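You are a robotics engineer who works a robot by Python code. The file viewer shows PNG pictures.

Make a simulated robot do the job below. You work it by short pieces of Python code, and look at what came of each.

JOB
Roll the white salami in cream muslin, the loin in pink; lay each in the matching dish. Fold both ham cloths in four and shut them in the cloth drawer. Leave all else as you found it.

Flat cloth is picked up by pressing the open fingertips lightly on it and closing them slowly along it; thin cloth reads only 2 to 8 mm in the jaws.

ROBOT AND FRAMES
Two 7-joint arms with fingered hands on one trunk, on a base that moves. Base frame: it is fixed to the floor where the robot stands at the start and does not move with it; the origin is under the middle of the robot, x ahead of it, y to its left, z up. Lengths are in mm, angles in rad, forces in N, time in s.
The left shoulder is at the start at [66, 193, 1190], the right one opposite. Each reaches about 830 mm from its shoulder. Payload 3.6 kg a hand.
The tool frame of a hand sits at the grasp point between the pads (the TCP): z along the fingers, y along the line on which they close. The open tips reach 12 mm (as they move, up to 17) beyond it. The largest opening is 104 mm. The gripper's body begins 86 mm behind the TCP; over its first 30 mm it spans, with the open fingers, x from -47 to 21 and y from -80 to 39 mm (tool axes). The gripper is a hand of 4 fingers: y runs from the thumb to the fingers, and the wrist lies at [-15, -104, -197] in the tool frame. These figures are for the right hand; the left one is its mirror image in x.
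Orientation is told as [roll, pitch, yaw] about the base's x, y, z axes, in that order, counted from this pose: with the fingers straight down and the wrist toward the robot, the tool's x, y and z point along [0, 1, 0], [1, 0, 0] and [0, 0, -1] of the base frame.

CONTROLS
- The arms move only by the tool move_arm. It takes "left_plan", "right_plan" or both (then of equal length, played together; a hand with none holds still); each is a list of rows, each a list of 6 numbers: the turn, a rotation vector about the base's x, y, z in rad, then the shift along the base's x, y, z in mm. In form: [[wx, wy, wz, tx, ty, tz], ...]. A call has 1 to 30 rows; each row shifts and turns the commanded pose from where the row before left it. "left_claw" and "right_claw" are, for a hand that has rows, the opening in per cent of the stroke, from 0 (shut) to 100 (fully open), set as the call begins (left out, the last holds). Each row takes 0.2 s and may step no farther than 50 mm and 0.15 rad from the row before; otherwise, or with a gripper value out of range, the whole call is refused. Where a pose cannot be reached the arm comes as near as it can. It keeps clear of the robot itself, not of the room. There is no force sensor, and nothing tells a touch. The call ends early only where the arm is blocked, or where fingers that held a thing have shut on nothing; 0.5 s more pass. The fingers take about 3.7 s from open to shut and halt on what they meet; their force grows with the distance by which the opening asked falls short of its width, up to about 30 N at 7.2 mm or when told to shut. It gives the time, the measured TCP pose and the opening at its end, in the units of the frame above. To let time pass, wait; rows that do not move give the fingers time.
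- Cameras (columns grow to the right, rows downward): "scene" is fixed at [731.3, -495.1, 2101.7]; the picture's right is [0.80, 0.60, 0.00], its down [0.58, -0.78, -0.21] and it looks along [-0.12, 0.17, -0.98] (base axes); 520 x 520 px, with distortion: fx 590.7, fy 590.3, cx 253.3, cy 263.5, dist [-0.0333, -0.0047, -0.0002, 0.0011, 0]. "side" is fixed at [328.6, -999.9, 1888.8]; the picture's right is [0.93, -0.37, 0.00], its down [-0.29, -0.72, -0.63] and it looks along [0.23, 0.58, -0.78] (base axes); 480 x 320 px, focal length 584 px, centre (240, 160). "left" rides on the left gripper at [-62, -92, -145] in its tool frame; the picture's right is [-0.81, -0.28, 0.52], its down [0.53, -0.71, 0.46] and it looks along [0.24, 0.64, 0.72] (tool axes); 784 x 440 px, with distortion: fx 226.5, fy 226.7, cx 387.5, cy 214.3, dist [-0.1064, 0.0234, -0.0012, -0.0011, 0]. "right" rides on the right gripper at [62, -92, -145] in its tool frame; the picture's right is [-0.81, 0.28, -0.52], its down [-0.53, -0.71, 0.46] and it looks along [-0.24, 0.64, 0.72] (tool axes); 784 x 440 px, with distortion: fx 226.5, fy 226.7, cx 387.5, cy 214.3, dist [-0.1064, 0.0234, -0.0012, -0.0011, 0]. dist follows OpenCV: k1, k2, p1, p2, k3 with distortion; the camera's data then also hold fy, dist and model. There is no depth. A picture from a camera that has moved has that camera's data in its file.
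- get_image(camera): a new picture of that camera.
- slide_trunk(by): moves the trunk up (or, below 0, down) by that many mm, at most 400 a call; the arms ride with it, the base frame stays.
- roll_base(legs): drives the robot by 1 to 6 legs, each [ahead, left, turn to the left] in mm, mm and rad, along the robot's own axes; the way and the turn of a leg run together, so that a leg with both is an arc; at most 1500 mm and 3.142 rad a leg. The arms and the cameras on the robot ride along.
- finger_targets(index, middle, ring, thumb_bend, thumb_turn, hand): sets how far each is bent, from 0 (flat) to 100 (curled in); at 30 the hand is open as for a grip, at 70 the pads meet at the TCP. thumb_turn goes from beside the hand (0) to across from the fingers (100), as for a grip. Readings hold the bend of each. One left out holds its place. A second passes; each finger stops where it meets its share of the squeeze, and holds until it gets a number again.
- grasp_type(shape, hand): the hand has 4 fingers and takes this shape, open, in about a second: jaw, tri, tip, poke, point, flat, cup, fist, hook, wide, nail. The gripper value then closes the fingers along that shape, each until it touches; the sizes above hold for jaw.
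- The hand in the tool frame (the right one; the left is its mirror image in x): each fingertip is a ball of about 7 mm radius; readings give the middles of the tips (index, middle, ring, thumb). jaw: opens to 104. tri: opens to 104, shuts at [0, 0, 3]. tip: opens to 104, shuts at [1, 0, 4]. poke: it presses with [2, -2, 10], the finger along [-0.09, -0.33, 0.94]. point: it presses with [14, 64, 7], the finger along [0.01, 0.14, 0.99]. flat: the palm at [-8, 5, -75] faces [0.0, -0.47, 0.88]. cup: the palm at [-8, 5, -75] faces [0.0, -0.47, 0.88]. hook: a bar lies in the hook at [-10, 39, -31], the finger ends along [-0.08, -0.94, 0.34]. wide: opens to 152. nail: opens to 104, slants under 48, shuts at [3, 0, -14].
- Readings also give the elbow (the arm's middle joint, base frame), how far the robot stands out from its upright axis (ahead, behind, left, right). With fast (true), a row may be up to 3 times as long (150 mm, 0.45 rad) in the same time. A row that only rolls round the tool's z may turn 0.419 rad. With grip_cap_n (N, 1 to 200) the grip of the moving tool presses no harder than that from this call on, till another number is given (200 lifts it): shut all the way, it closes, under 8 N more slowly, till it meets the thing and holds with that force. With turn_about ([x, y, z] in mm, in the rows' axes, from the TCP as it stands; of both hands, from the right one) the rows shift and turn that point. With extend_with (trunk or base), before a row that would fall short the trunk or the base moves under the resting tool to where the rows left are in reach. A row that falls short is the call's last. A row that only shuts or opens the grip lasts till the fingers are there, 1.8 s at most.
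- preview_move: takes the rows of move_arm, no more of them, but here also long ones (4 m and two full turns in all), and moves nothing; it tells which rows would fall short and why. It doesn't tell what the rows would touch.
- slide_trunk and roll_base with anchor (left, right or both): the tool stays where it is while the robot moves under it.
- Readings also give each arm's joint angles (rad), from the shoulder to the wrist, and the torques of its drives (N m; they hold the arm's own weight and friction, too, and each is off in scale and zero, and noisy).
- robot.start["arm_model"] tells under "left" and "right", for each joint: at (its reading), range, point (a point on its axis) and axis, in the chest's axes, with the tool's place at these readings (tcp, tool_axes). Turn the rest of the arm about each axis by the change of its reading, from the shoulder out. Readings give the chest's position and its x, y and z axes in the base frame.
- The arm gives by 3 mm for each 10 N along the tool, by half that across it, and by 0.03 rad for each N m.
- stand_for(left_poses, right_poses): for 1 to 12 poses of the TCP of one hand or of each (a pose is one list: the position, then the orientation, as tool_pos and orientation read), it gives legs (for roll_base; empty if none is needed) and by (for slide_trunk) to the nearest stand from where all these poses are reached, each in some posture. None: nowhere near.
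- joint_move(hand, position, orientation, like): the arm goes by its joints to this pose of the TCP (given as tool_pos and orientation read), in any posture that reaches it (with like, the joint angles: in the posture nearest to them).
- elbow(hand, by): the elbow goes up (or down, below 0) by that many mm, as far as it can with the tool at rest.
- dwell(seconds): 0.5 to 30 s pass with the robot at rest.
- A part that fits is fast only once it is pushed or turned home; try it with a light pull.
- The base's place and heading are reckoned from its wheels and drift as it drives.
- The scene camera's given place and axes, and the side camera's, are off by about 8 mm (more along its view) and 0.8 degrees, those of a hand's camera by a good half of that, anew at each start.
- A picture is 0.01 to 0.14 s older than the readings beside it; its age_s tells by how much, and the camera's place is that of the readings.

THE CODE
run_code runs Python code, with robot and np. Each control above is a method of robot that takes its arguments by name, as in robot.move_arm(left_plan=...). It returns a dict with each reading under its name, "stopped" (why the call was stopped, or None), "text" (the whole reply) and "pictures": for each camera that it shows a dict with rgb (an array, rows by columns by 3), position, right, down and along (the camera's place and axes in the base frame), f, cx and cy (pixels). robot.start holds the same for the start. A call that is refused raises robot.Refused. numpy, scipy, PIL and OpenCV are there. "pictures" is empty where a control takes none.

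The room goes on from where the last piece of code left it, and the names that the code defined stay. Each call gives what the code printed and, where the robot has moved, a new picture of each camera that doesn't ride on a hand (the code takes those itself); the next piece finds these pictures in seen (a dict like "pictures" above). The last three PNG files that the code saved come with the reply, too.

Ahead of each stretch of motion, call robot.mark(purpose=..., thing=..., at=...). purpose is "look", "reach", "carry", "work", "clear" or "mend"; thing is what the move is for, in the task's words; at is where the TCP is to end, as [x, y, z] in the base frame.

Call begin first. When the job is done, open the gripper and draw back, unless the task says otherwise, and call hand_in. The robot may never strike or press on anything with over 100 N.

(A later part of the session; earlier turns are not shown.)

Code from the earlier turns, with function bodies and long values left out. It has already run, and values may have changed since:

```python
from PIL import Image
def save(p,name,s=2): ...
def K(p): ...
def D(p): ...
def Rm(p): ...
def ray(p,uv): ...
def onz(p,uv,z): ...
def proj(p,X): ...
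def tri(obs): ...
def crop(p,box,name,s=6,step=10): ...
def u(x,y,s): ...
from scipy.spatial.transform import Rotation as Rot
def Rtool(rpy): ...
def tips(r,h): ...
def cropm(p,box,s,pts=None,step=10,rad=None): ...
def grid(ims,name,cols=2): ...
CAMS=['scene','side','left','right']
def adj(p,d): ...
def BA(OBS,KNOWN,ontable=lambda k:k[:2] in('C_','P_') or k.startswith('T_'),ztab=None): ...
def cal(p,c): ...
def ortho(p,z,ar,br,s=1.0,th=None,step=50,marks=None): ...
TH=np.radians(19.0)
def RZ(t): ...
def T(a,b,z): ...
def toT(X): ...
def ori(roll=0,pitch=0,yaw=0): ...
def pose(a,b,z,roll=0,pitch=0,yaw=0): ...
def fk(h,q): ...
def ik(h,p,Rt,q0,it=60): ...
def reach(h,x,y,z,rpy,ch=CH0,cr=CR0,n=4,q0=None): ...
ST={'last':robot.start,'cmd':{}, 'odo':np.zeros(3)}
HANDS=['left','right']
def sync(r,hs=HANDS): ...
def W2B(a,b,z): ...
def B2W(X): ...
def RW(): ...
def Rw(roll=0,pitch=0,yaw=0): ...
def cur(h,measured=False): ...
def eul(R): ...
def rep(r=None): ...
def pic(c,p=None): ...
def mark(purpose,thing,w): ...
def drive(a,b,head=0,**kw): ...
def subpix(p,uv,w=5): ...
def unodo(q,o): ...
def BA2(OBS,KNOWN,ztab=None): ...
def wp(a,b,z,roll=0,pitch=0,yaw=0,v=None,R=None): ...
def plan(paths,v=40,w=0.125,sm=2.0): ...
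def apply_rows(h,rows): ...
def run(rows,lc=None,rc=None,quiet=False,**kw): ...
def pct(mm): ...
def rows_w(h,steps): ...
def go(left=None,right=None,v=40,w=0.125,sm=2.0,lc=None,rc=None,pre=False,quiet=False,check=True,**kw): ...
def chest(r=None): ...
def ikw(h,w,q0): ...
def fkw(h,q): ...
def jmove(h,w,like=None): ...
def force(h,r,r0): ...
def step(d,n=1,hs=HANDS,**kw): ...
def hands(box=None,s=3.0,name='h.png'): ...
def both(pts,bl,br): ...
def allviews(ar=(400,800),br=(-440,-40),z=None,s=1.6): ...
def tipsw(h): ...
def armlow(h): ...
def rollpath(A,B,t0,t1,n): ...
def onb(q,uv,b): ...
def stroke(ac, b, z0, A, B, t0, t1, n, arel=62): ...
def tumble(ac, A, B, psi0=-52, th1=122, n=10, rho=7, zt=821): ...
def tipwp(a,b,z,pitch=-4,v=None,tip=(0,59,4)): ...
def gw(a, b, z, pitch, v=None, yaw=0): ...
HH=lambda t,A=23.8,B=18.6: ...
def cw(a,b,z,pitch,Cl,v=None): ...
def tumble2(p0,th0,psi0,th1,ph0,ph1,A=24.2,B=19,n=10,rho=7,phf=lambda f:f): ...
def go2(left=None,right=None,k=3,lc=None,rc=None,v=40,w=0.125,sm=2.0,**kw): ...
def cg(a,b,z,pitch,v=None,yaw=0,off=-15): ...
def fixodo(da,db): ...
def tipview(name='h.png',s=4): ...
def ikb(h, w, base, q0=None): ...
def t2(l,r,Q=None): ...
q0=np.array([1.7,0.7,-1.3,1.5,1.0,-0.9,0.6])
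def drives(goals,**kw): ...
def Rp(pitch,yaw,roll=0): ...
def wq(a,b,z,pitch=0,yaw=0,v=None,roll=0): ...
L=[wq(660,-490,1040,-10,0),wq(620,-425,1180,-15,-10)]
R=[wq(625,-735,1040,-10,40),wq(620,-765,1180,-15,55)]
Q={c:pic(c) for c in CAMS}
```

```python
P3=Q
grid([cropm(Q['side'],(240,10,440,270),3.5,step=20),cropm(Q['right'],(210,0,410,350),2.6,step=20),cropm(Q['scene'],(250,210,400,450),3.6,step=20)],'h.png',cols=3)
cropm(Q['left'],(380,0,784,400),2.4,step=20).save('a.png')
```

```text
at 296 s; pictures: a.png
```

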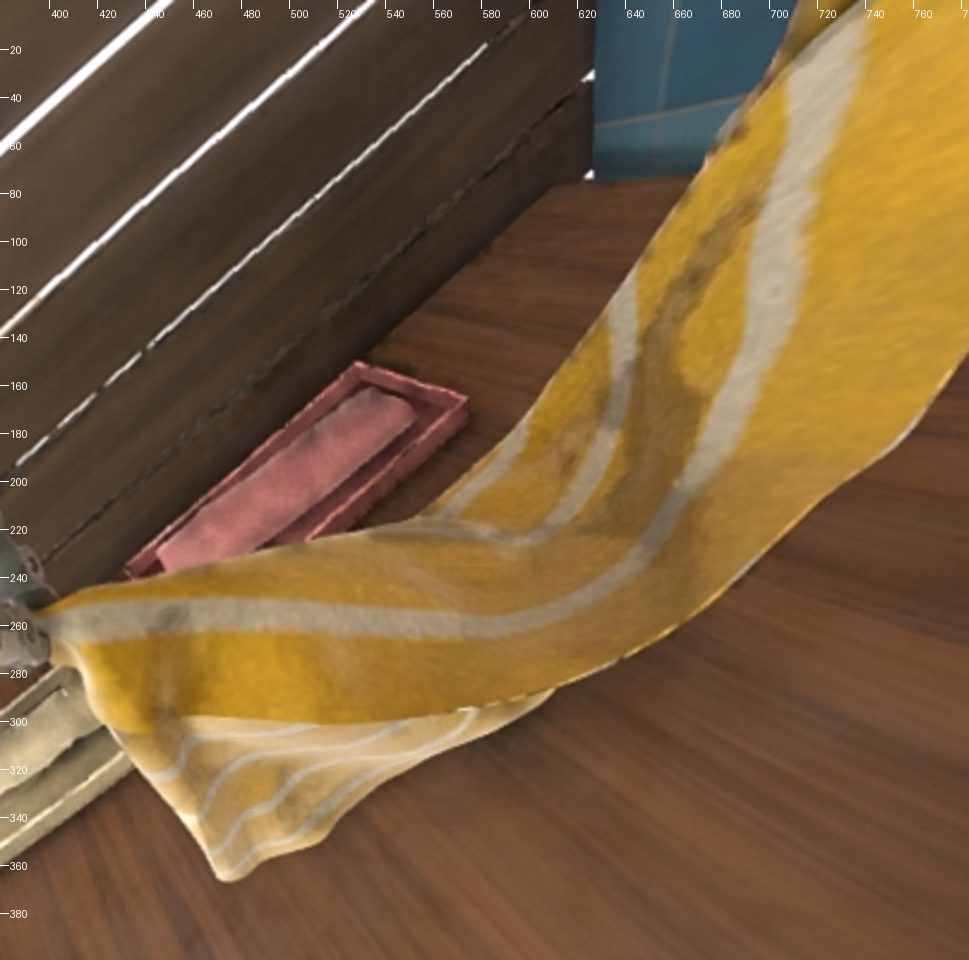

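View h.png

```text
The path h.png is not an absolute path, it should start with `/`. Maybe you meant /h.png?
```

```python
grid([cropm(Q['side'],(240,10,440,270),3.0,step=20),cropm(Q['right'],(210,0,410,350),2.6,step=20),cropm(Q['scene'],(250,210,400,450),3.4,step=20)],'c.png',cols=3)
import os;print(os.getcwd())
```

```text
/workdir/runs/start0
at 296 s; pictures: c.png
```

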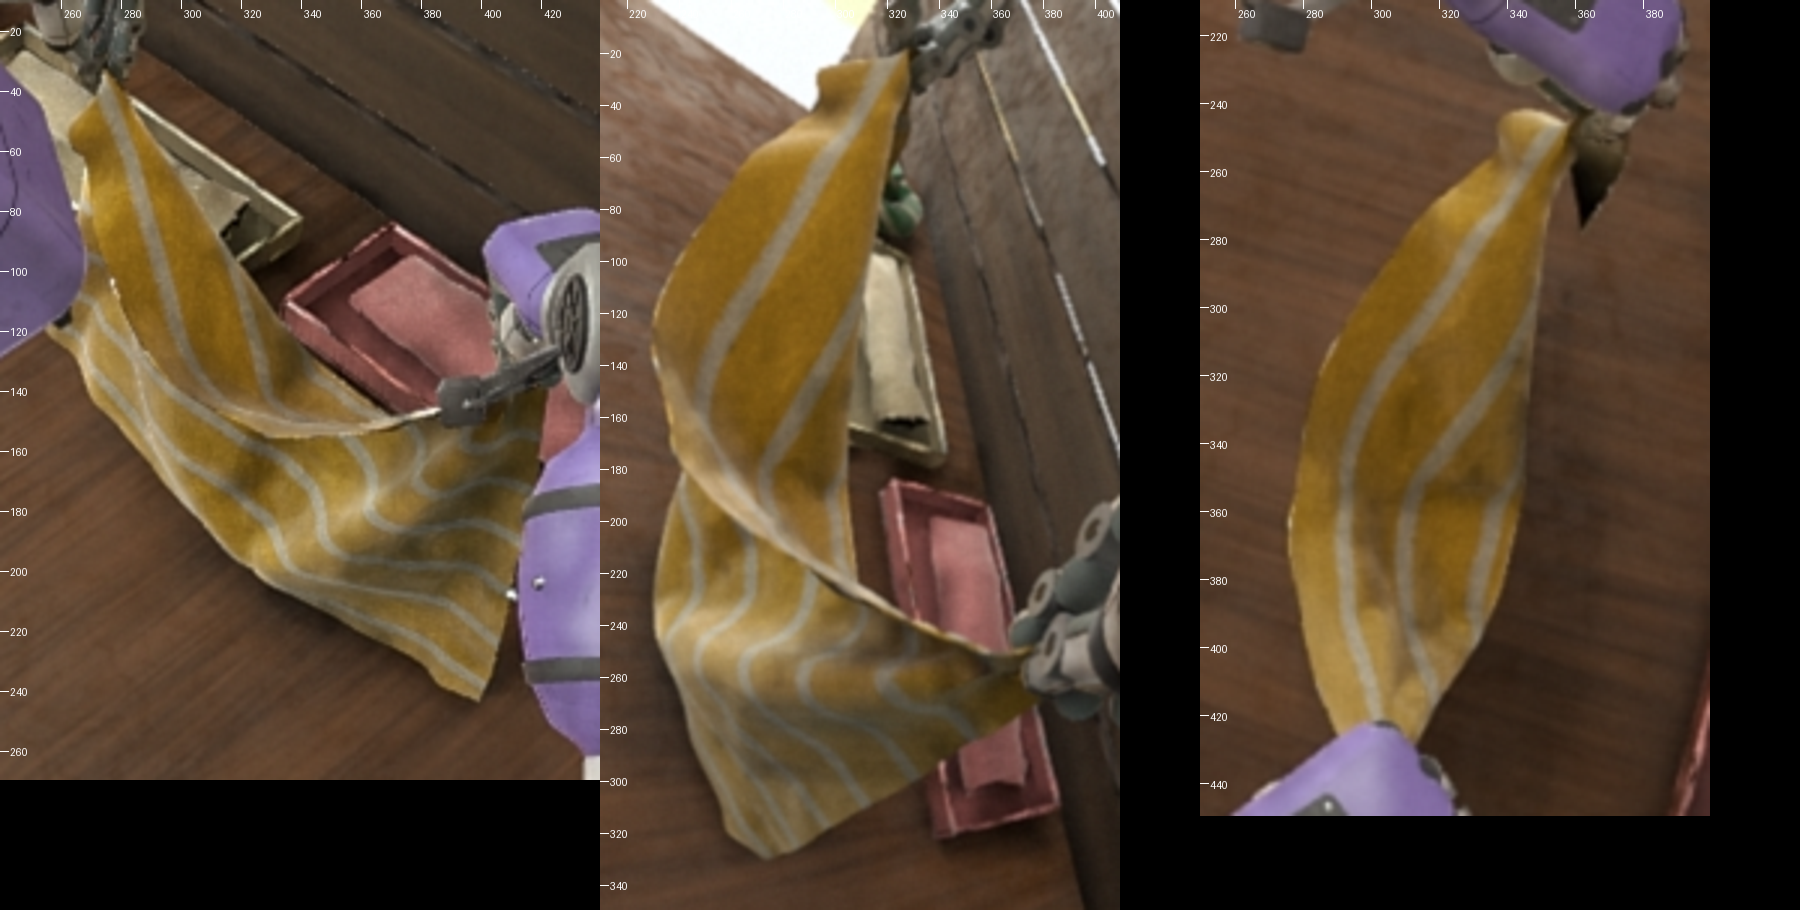

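```python
def curve3(pa,A,pb,B,n=200):
    A=np.array(A,float);B=np.array(B,float)
    s=np.r_[0,np.cumsum(np.linalg.norm(np.diff(B,axis=0),axis=1))];ss=np.linspace(0,s[-1],n)
    Bd=np.c_[np.interp(ss,s,B[:,0]),np.interp(ss,s,B[:,1])];out=[]
    for a in A:
        best=min(((sum(x[1]),x[0]) for x in (tri([(pa,tuple(a)),(pb,tuple(b))]) for b in Bd)),key=lambda z:z[0])
        out.append(np.r_[toT(best[1]),best[0]])
    return np.array(out)
def cs(x,y): return (250+(x-1200)/3.4-.5,210+y/3.4-.5)
def cl(x,y): return (380+x/2.4-.5,y/2.4-.5)
def cr_(x,y): return (210+(x-600)/2.6-.5,y/2.6-.5)
A=[cs(*p) for p in [(1555,127),(1510,190),(1460,260),(1405,335),(1365,400),(1347,470),(1345,540),(1352,610),(1368,670),(1382,718)]]
B=[cl(*p) for p in [(55,628),(160,618),(280,616),(400,622),(490,627),(570,612),(640,565),(695,480),(745,380),(775,280),(800,160),(835,30)]]
C=curve3(Q['scene'],A,Q['left'],B);print(C.round(1))
pl=cur('left',True)[0];pr=cur('right',True)[0]
Pts=np.vstack([pl,C[:,:3],pr]);print(np.linalg.norm(np.diff(Pts,axis=0),axis=1).round(),np.linalg.norm(np.diff(Pts,axis=0),axis=1).sum())
for n,v in [('BR',[('side',(399,242)),('right',(275,329))]),('BL',[('left',(475,366)),('side',(255,119))]),('BM',[('right',(221,244)),('side',(321,197))])]:
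    x=tri([(Q[c],uv) for c,uv in v]);print(n,toT(x[0]),x[1])
print(toT(onz(Q['left'],(475,366),823)),toT(onz(Q['right'],(275,329),823)))
```

```text
[[ 607.7 -434.1 1176.8    1.8]
 [ 597.1 -464.9 1158.3    0.4]
 [ 585.7 -499.2 1128.     0.8]
 [ 572.1 -537.5 1088.6    0.4]
 [ 563.  -572.9 1063.7    0. ]
 [ 565.1 -610.1 1057.2    0. ]
 [ 575.1 -644.8 1053.8    0. ]
 [ 591.6 -676.7 1009.8    0. ]
 [ 615.9 -704.   916.     0. ]
 [ 612.2 -723.7 1143.6    0. ]]
[ 15.  37.  47.  57.  44.  38.  36.  57. 101. 228.  56.] 716.5306954085909
BR [ 686.7 -782.9  797.4] [7.3, 7.3]
BL [ 612.6 -381.6  912.2] [2.6, 2.6]
BM [ 572.9 -644.4  906.3] [12.1, 12.1]
[ 639.8 -358.6  823. ] [ 681.9 -788.8  823. ]
at 296 s; pictures: none, as the robot has not moved
```

```python
L=[wq(520,-388,1250,-12,-10)]
R=[wq(520,-802,1250,-12,62)]
r=go(left=L,right=R,v=25)
Q={c:pic(c) for c in CAMS}
grid([Image.fromarray(Q[c]['rgb']).resize((1176,660),Image.LANCZOS) for c in HANDS],'h2.png',cols=1)
grid([cropm(Q['side'],(180,0,440,300),3.0,step=20),cropm(Q['scene'],(200,150,400,450),3.0,step=20)],'c2.png',cols=2)
```

```text
left [ 519.9 -388.  1249.3] [  2.1 -11.9 -10.2] err [-0.1 -0.  -0.7] [-0.  -0.1  0. ] open 0.0 bend [70.0, 71.0, 72.0, 70.0, 100.0] elbow [ 278. -135. 1263.]
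right [ 520.1 -802.3 1249.6] [-10.6  -5.7  62.4] err [ 0.1 -0.3 -0.4] [ 0.1 -0.  -0.1] open 0.0 bend [66.0, 73.0, 72.0, 70.0, 100.0] elbow [  291. -1050.  1240.]
t 302.4 base [  63.8 -595.6] -0.2 chest [ 109.6 -594.6 1202.1] tilt 24.6
at 304 s; pictures: scene, side, h2.png, c2.png
```

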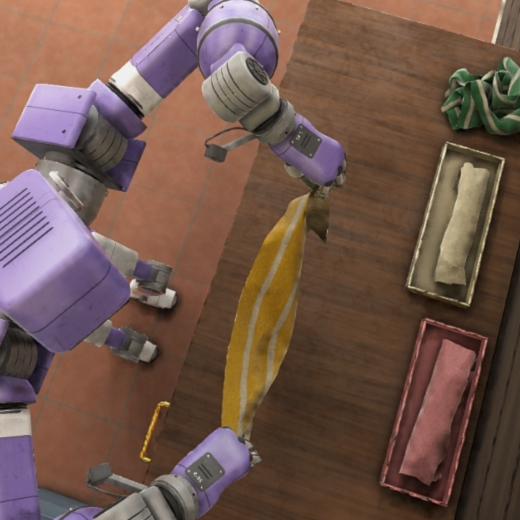

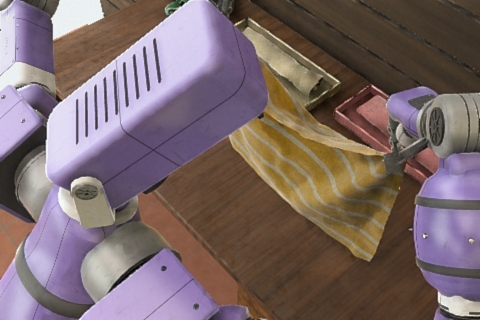

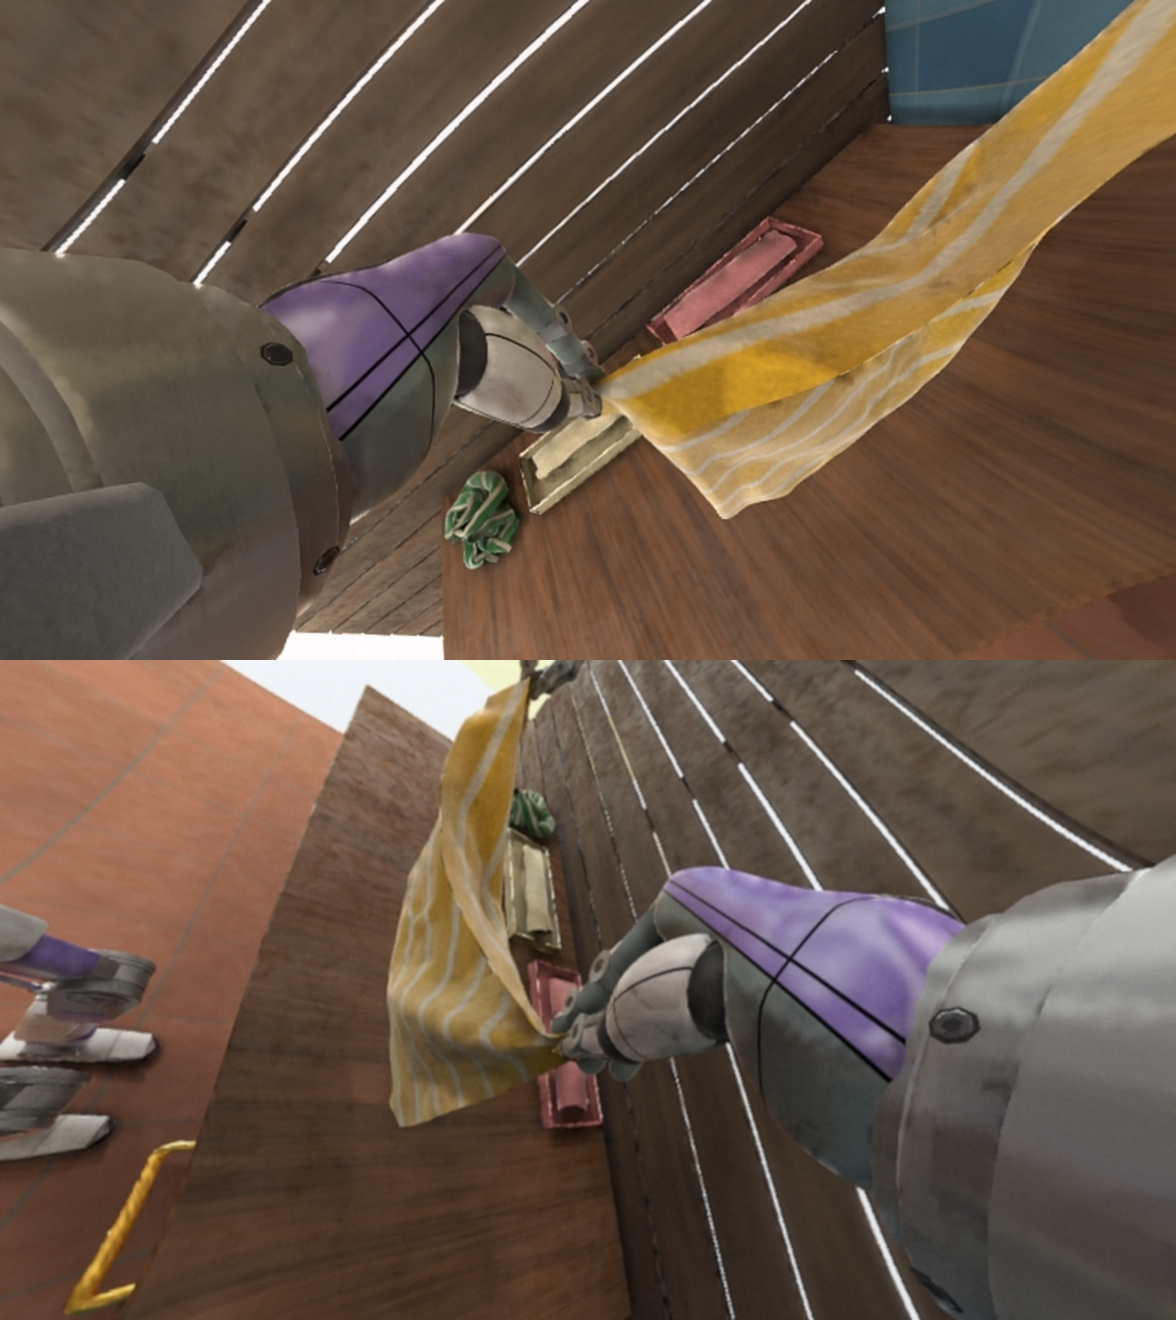

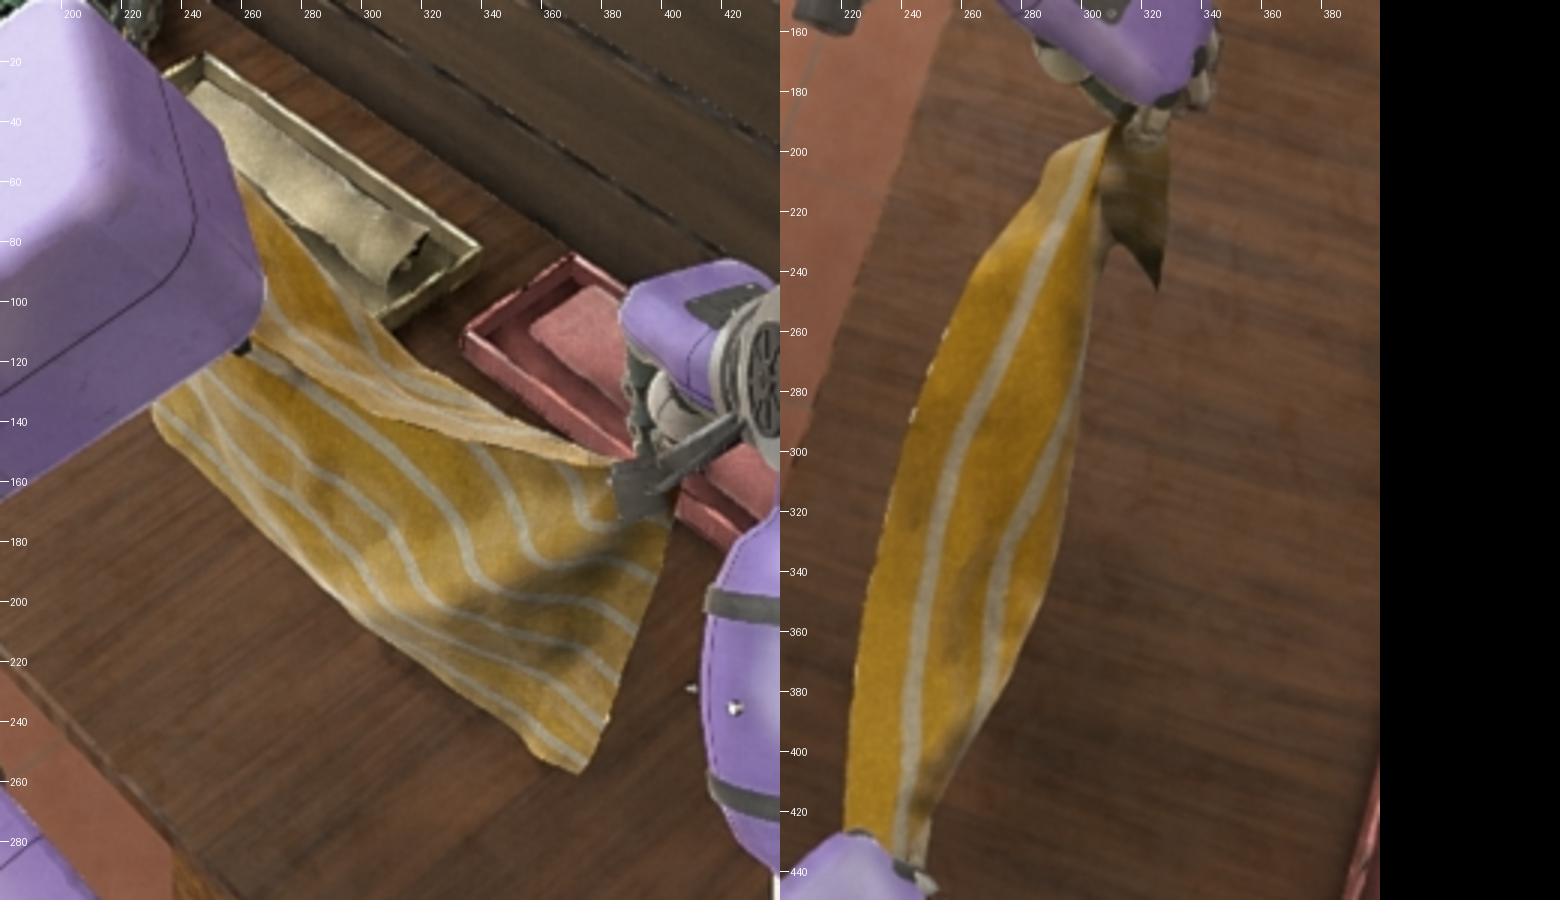

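```python
P4=Q
for n,v in [('BR',[('side',(373,257)),('right',(267,311))]),('BL',[('left',(484,345)),('scene',(325,246))]),('hl',[('right',(107,327)),('scene',(160,404.5))]),('hr',[('right',(48,431)),('scene',(143,458))])]:
    x=tri([(Q[c],uv) for c,uv in v]);print(n,toT(x[0]),x[1])
def cs(x,y): return (200+(x-780)/3-.5,150+y/3-.5)
A=[cs(*p) for p in [(1090,145),(1055,230),(1010,330),(965,430),(940,520),(925,600),(915,700),(905,800)]]
B=[(x/1.5,y/1.5) for x,y in [(615,388),(700,350),(800,312),(880,298),(930,275),(980,220),(1050,140),(1110,70),(1160,10)]]
C=curve3(Q['scene'],A,Q['left'],B);print(C.round(1))
B=[(x/1.5,(y-660)/1.5) for x,y in [(520,685),(495,740),(470,800),(463,850),(470,900),(495,960),(520,1010)]]
C=curve3(Q['scene'],A,Q['right'],B);print(C.round(1))
grid([cropm(Q['right'],(20,290,160,440),5,step=10),cropm(Q['scene'],(120,385,200,475),8,step=10)],'d.png')
```

```text
BR [ 539.3 -799.5  921.5] [1.5, 1.5]
BL [ 575.5 -338.4  784.8] [1.0, 1.0]
hl [ 323.7 -799.4  711.5] [0.7, 0.7]
hr [ 317.7 -932.   656.6] [1.0, 1.0]
[[ 505.2 -403.3 1246.7    1. ]
 [ 501.2 -447.6 1232.5    0.2]
 [ 494.2 -500.8 1211.3    0.2]
 [ 486.6 -553.3 1178.8    0.2]
 [ 488.7 -602.2 1168.9    0.2]
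 [ 494.4 -645.5 1172.5    0.2]
 [ 505.7 -696.6 1176.7    0. ]
 [ 518.4 -745.3 1184.4    3.6]]
[[ 506.7 -402.7 1245.4    3. ]
 [ 501.3 -448.2 1234.3    0. ]
 [ 494.3 -501.6 1215.2    0.2]
 [ 487.6 -556.1 1196.4    0.2]
 [ 488.9 -603.5 1180.3    0.4]
 [ 494.6 -645.8 1175.2    0.4]
 [ 505.6 -696.5 1181.5    0.4]
 [ 516.8 -745.5 1194.7    0.2]]
at 304 s; pictures: d.png
```

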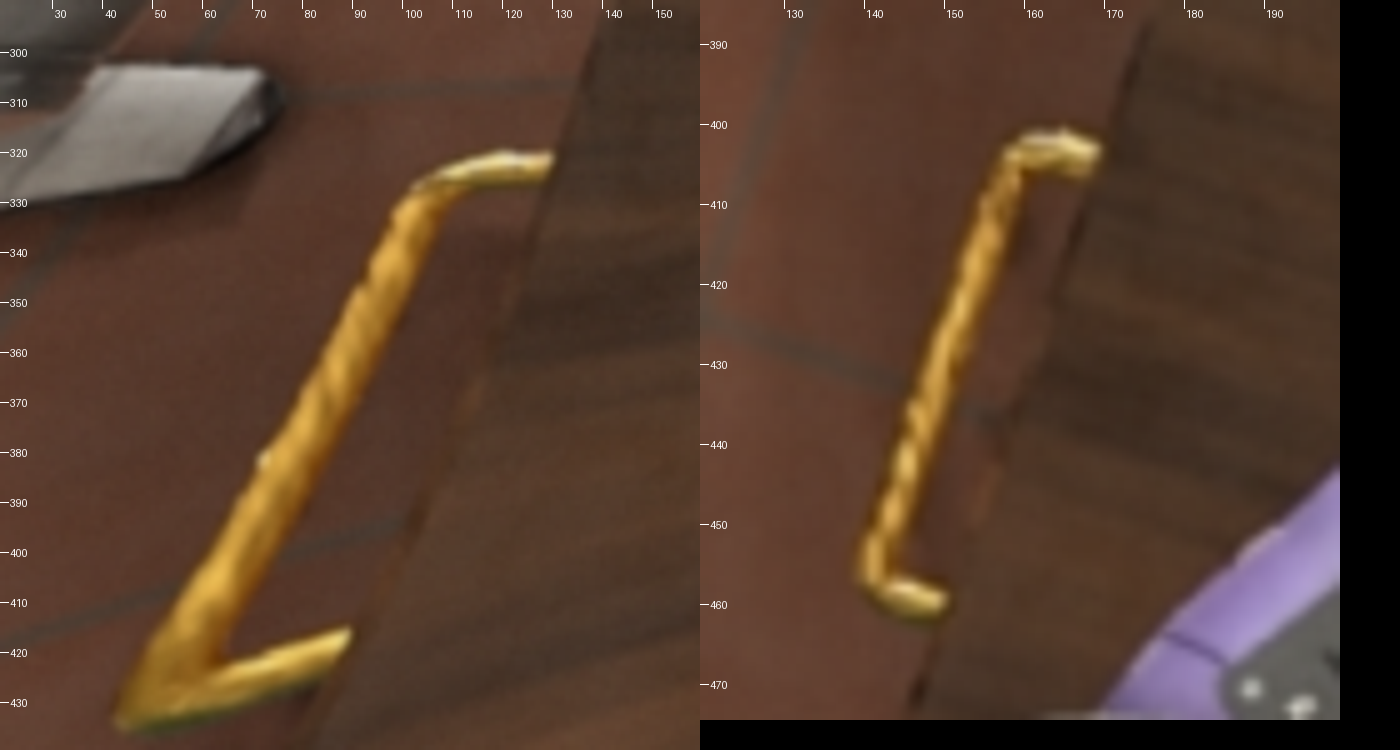

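```python
mark('work','yellow ham cloth',(740,-376,950))
bl,br=-376,-814
L=[wq(515,bl,1200,-12,-10),wq(560,bl,1140,-12,-10),wq(650,bl,1040,-12,-10),wq(740,bl,950,-15,-10)]
R=[wq(515,br,1200,-12,62),wq(560,br,1140,-12,62),wq(650,br,1040,-12,62),wq(740,br,950,-15,58)]
r=go(left=L,right=R,v=25)
Q={c:pic(c) for c in CAMS}
grid([Image.fromarray(Q[c]['rgb']).resize((1176,660),Image.LANCZOS) for c in HANDS],'h3.png',cols=1)
grid([ortho(Q[c],823,(340,860),(-900,-290),1.4) for c in ['scene','side']],'a3.png')
```

```text
left [ 740.1 -376.2  949.2] [  2.8 -14.8 -10.5] err [ 0.1 -0.2 -0.8] [ 0.1 -0.  -0.1] open 0.0 bend [70.0, 71.0, 72.0, 70.0, 100.0] elbow [ 351. -187. 1144.]
right [ 740.2 -814.5  949.5] [-12.7  -7.7  59. ] err [ 0.2 -0.5 -0.5] [-0.1  0.2  0.2] open 0.0 bend [66.0, 73.0, 72.0, 70.0, 100.0] elbow [ 367. -975. 1119.]
t 308.2 base [  63.8 -595.7] -0.2 chest [ 109.6 -594.5 1201.2] tilt 24.6
at 308 s; pictures: scene, side, h3.png, a3.png
```

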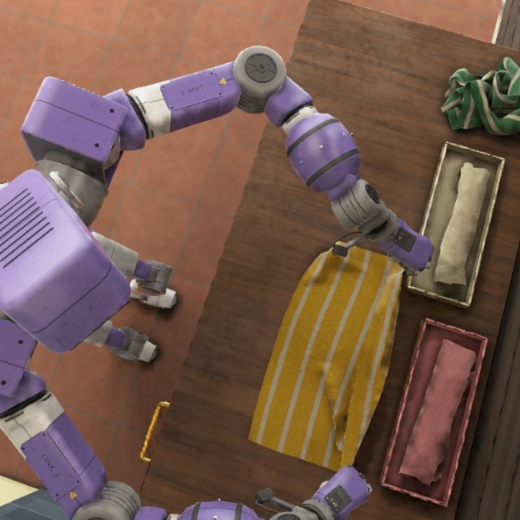

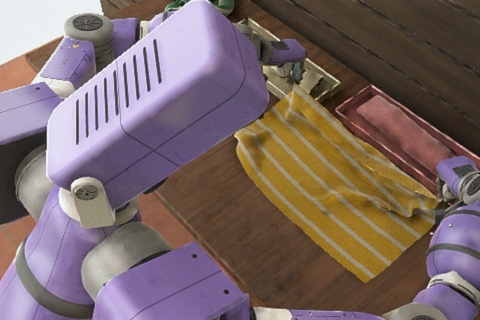

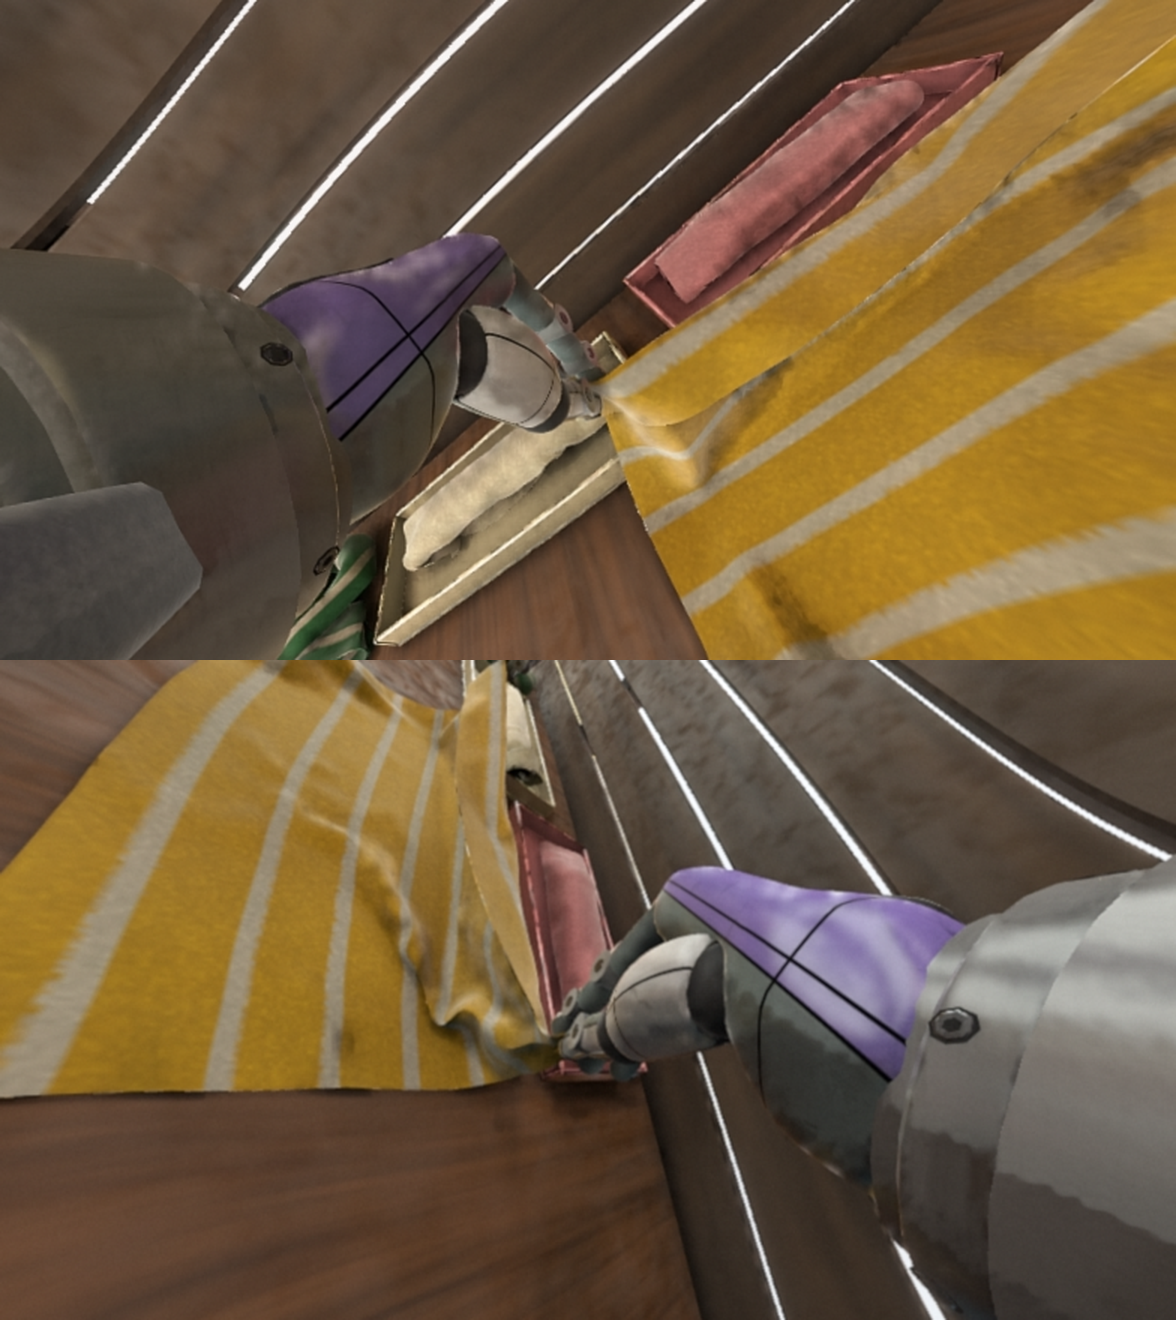

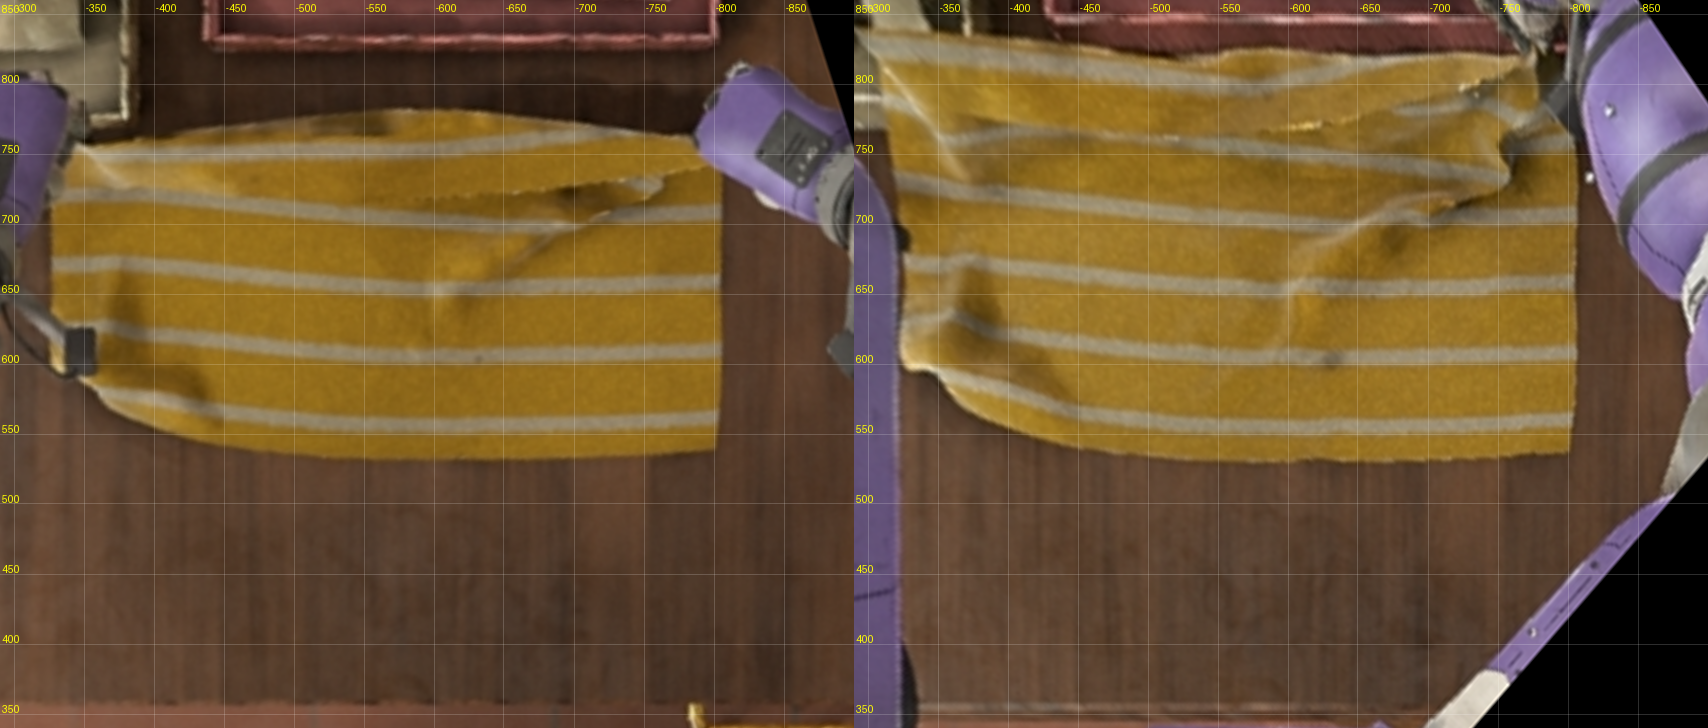

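```python
grid([cropm(Q['side'],(215,80,315,190),7,step=10),cropm(Q['scene'],(290,225,390,335),7,step=10)],'c3.png',cols=2)
grid([cropm(Q['right'],(60,0,360,120),5,step=20)],'d3.png',cols=1)
```

```text
at 308 s; pictures: c3.png, d3.png
```

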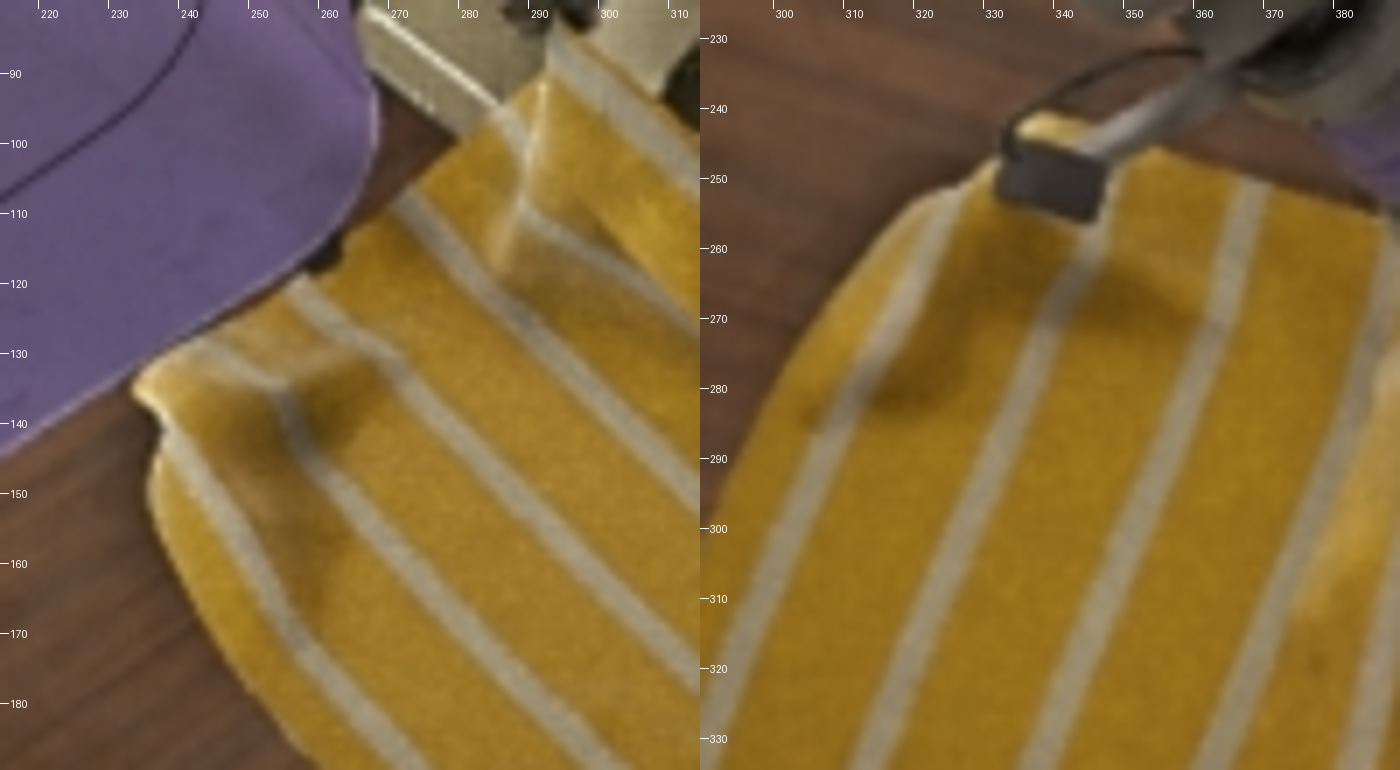

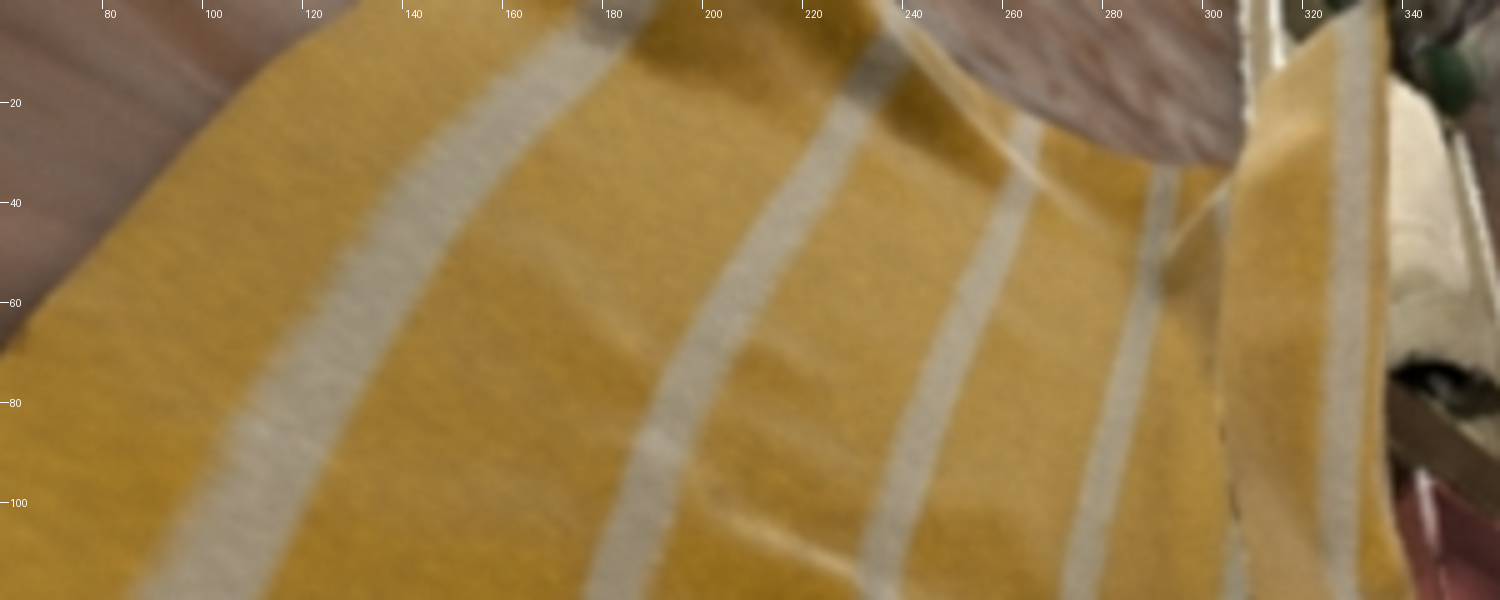

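```python
mark('mend','yellow ham cloth',(500,-366,1165))
bl,br=-366,-806
L=[wq(660,-372,1060,-12,-10),wq(570,bl,1140,-12,-10),wq(500,bl,1165,-10,-10)]
R=[wq(660,-811,1060,-12,60),wq(570,br,1140,-12,62),wq(500,br,1165,-10,62)]
r=go(left=L,right=R,v=35)
Q={c:pic(c) for c in CAMS}
grid([Image.fromarray(Q[c]['rgb']).resize((1176,660),Image.LANCZOS) for c in HANDS],'h4.png',cols=1)
grid([cropm(Q['side'],(180,0,440,300),3.0,step=20),cropm(Q['scene'],(200,150,400,450),3.0,step=20)],'c4.png',cols=2)
```

```text
left [ 500.  -365.7 1164.5] [  1.7 -10.1  -9.9] err [-0.   0.3 -0.5] [-0.1 -0.2  0.2] open 0.0 bend [70.0, 71.0, 72.0, 70.0, 100.0] elbow [ 228. -107. 1224.]
right [ 500.1 -806.4 1164.9] [-9.  -4.7 62.4] err [ 0.1 -0.4 -0.1] [-0.  -0.1  0. ] open 0.0 bend [66.0, 73.0, 72.0, 70.0, 100.0] elbow [  248. -1076.  1205.]
t 311.2 base [  63.8 -595.6] -0.2 chest [ 109.8 -594.6 1200.9] tilt 24.7
at 312 s; pictures: scene, side, h4.png, c4.png
```

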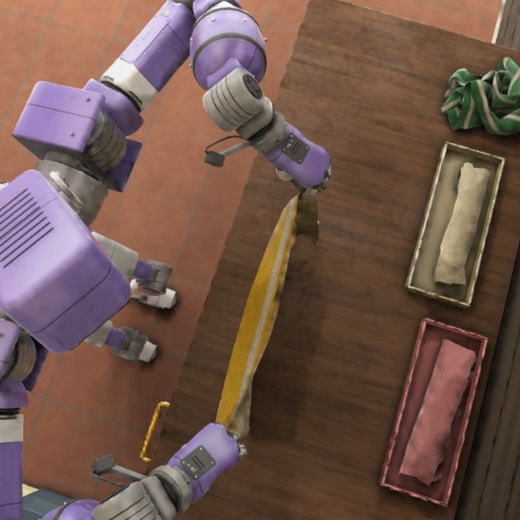

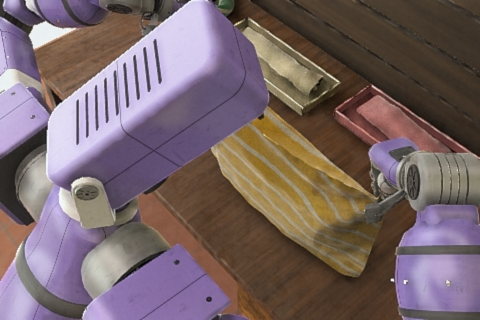

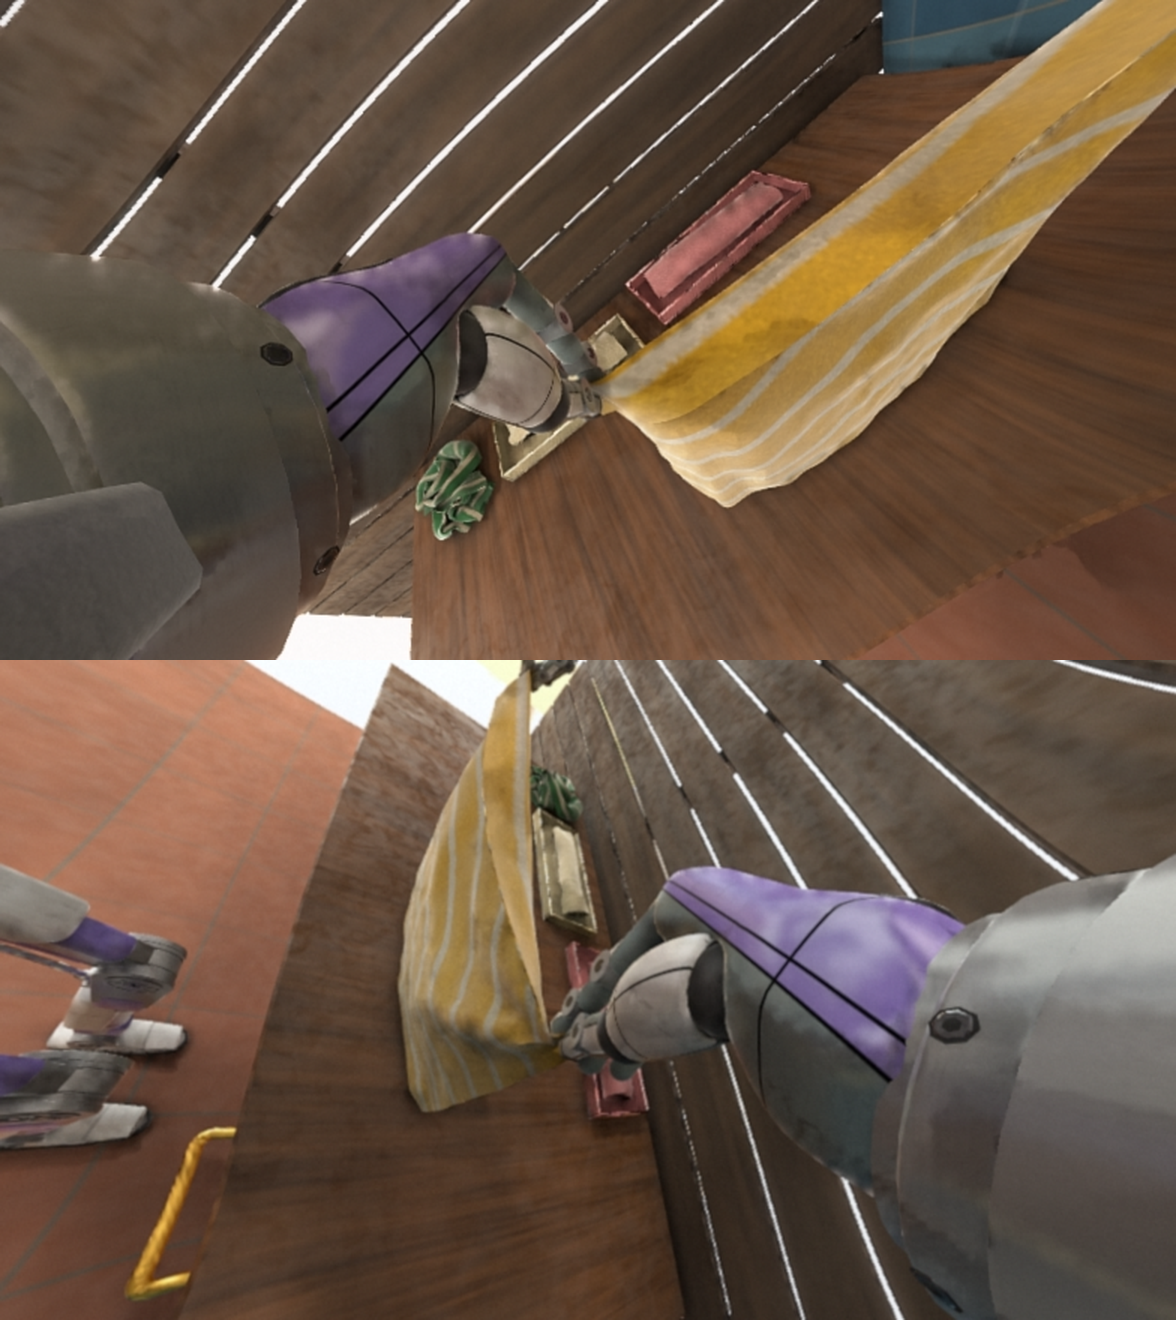

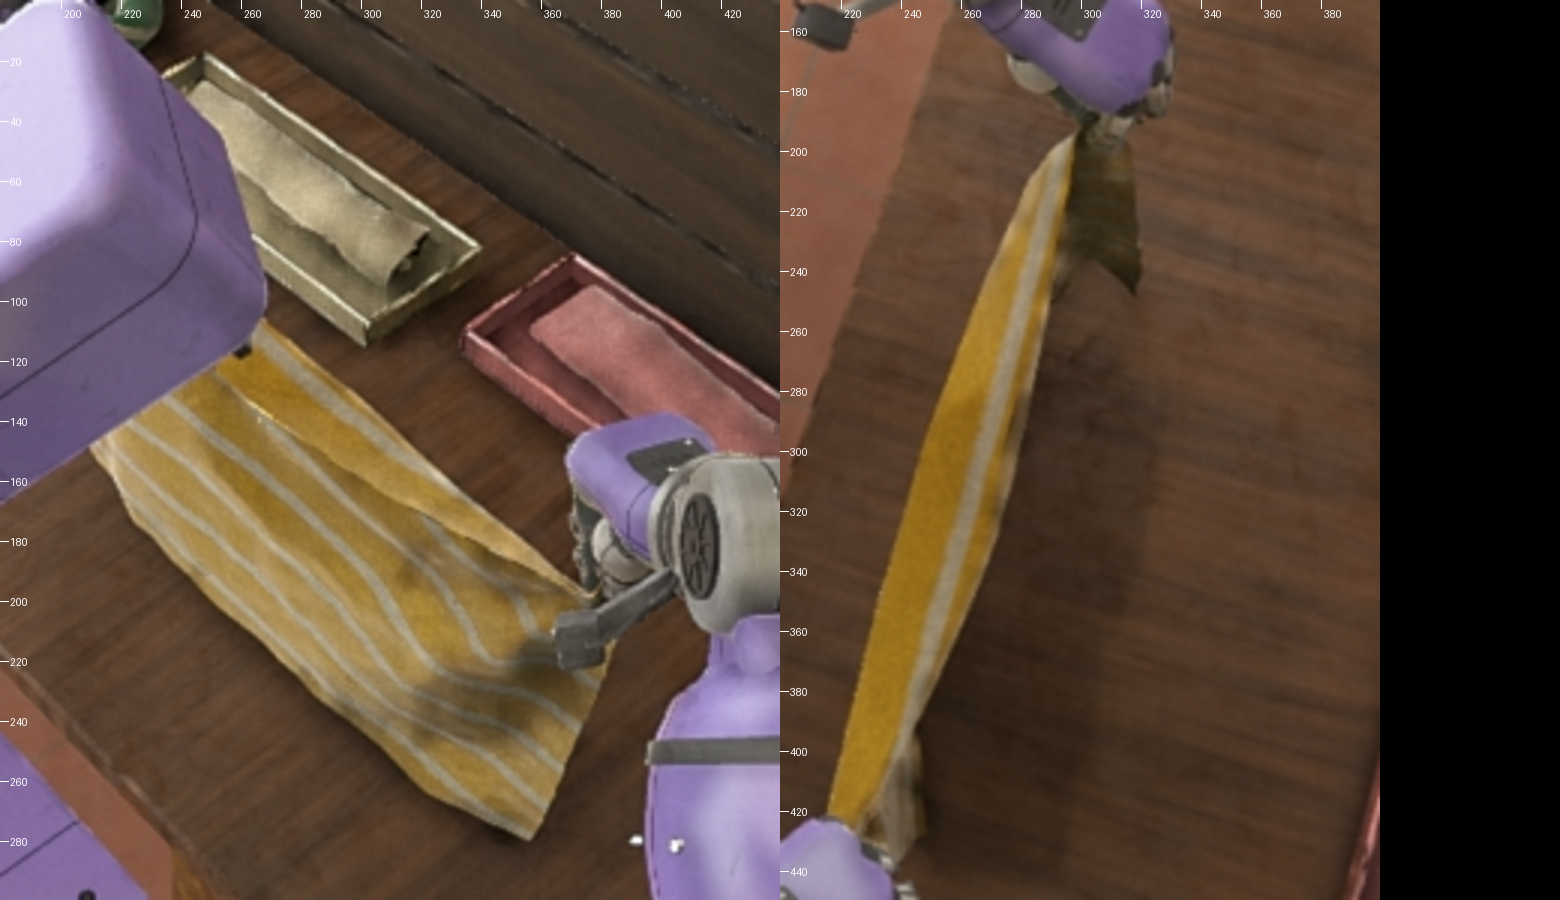

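```python
pl=cur('left',True)[0];pr=cur('right',True)[0]
for z in [825,840,855,870]:
    x=toT(onz(Q['scene'],(318,247),z));print(z,x,np.linalg.norm(x-pl))
x=tri([(Q['side'],(355.5,278.5)),(Q['right'],(284,300))]);print('BR',toT(x[0]),x[1],np.linalg.norm(toT(x[0])-pr))
x=tri([(Q['side'],(224,172)),(Q['left'],(533,322))]);print('hem',toT(x[0]),x[1])
grid([ortho(Q[c],835,(400,650),(-860,-300),2.2) for c in ['side','left','right']],'a4.png',cols=1)
```

```text
825 [ 560.2 -355.7  825. ] 344.946000110871
840 [ 559.8 -359.8  840. ] 330.02881570370704
855 [ 559.5 -363.8  855. ] 315.1730099185049
870 [ 559.1 -367.9  870. ] 300.3876894138386
BR [ 556.5 -773.9  777.4] [4.3, 4.3] 392.9296748225557
hem [ 479.  -429.8  873.3] [2.5, 2.5]
at 312 s; pictures: a4.png
```

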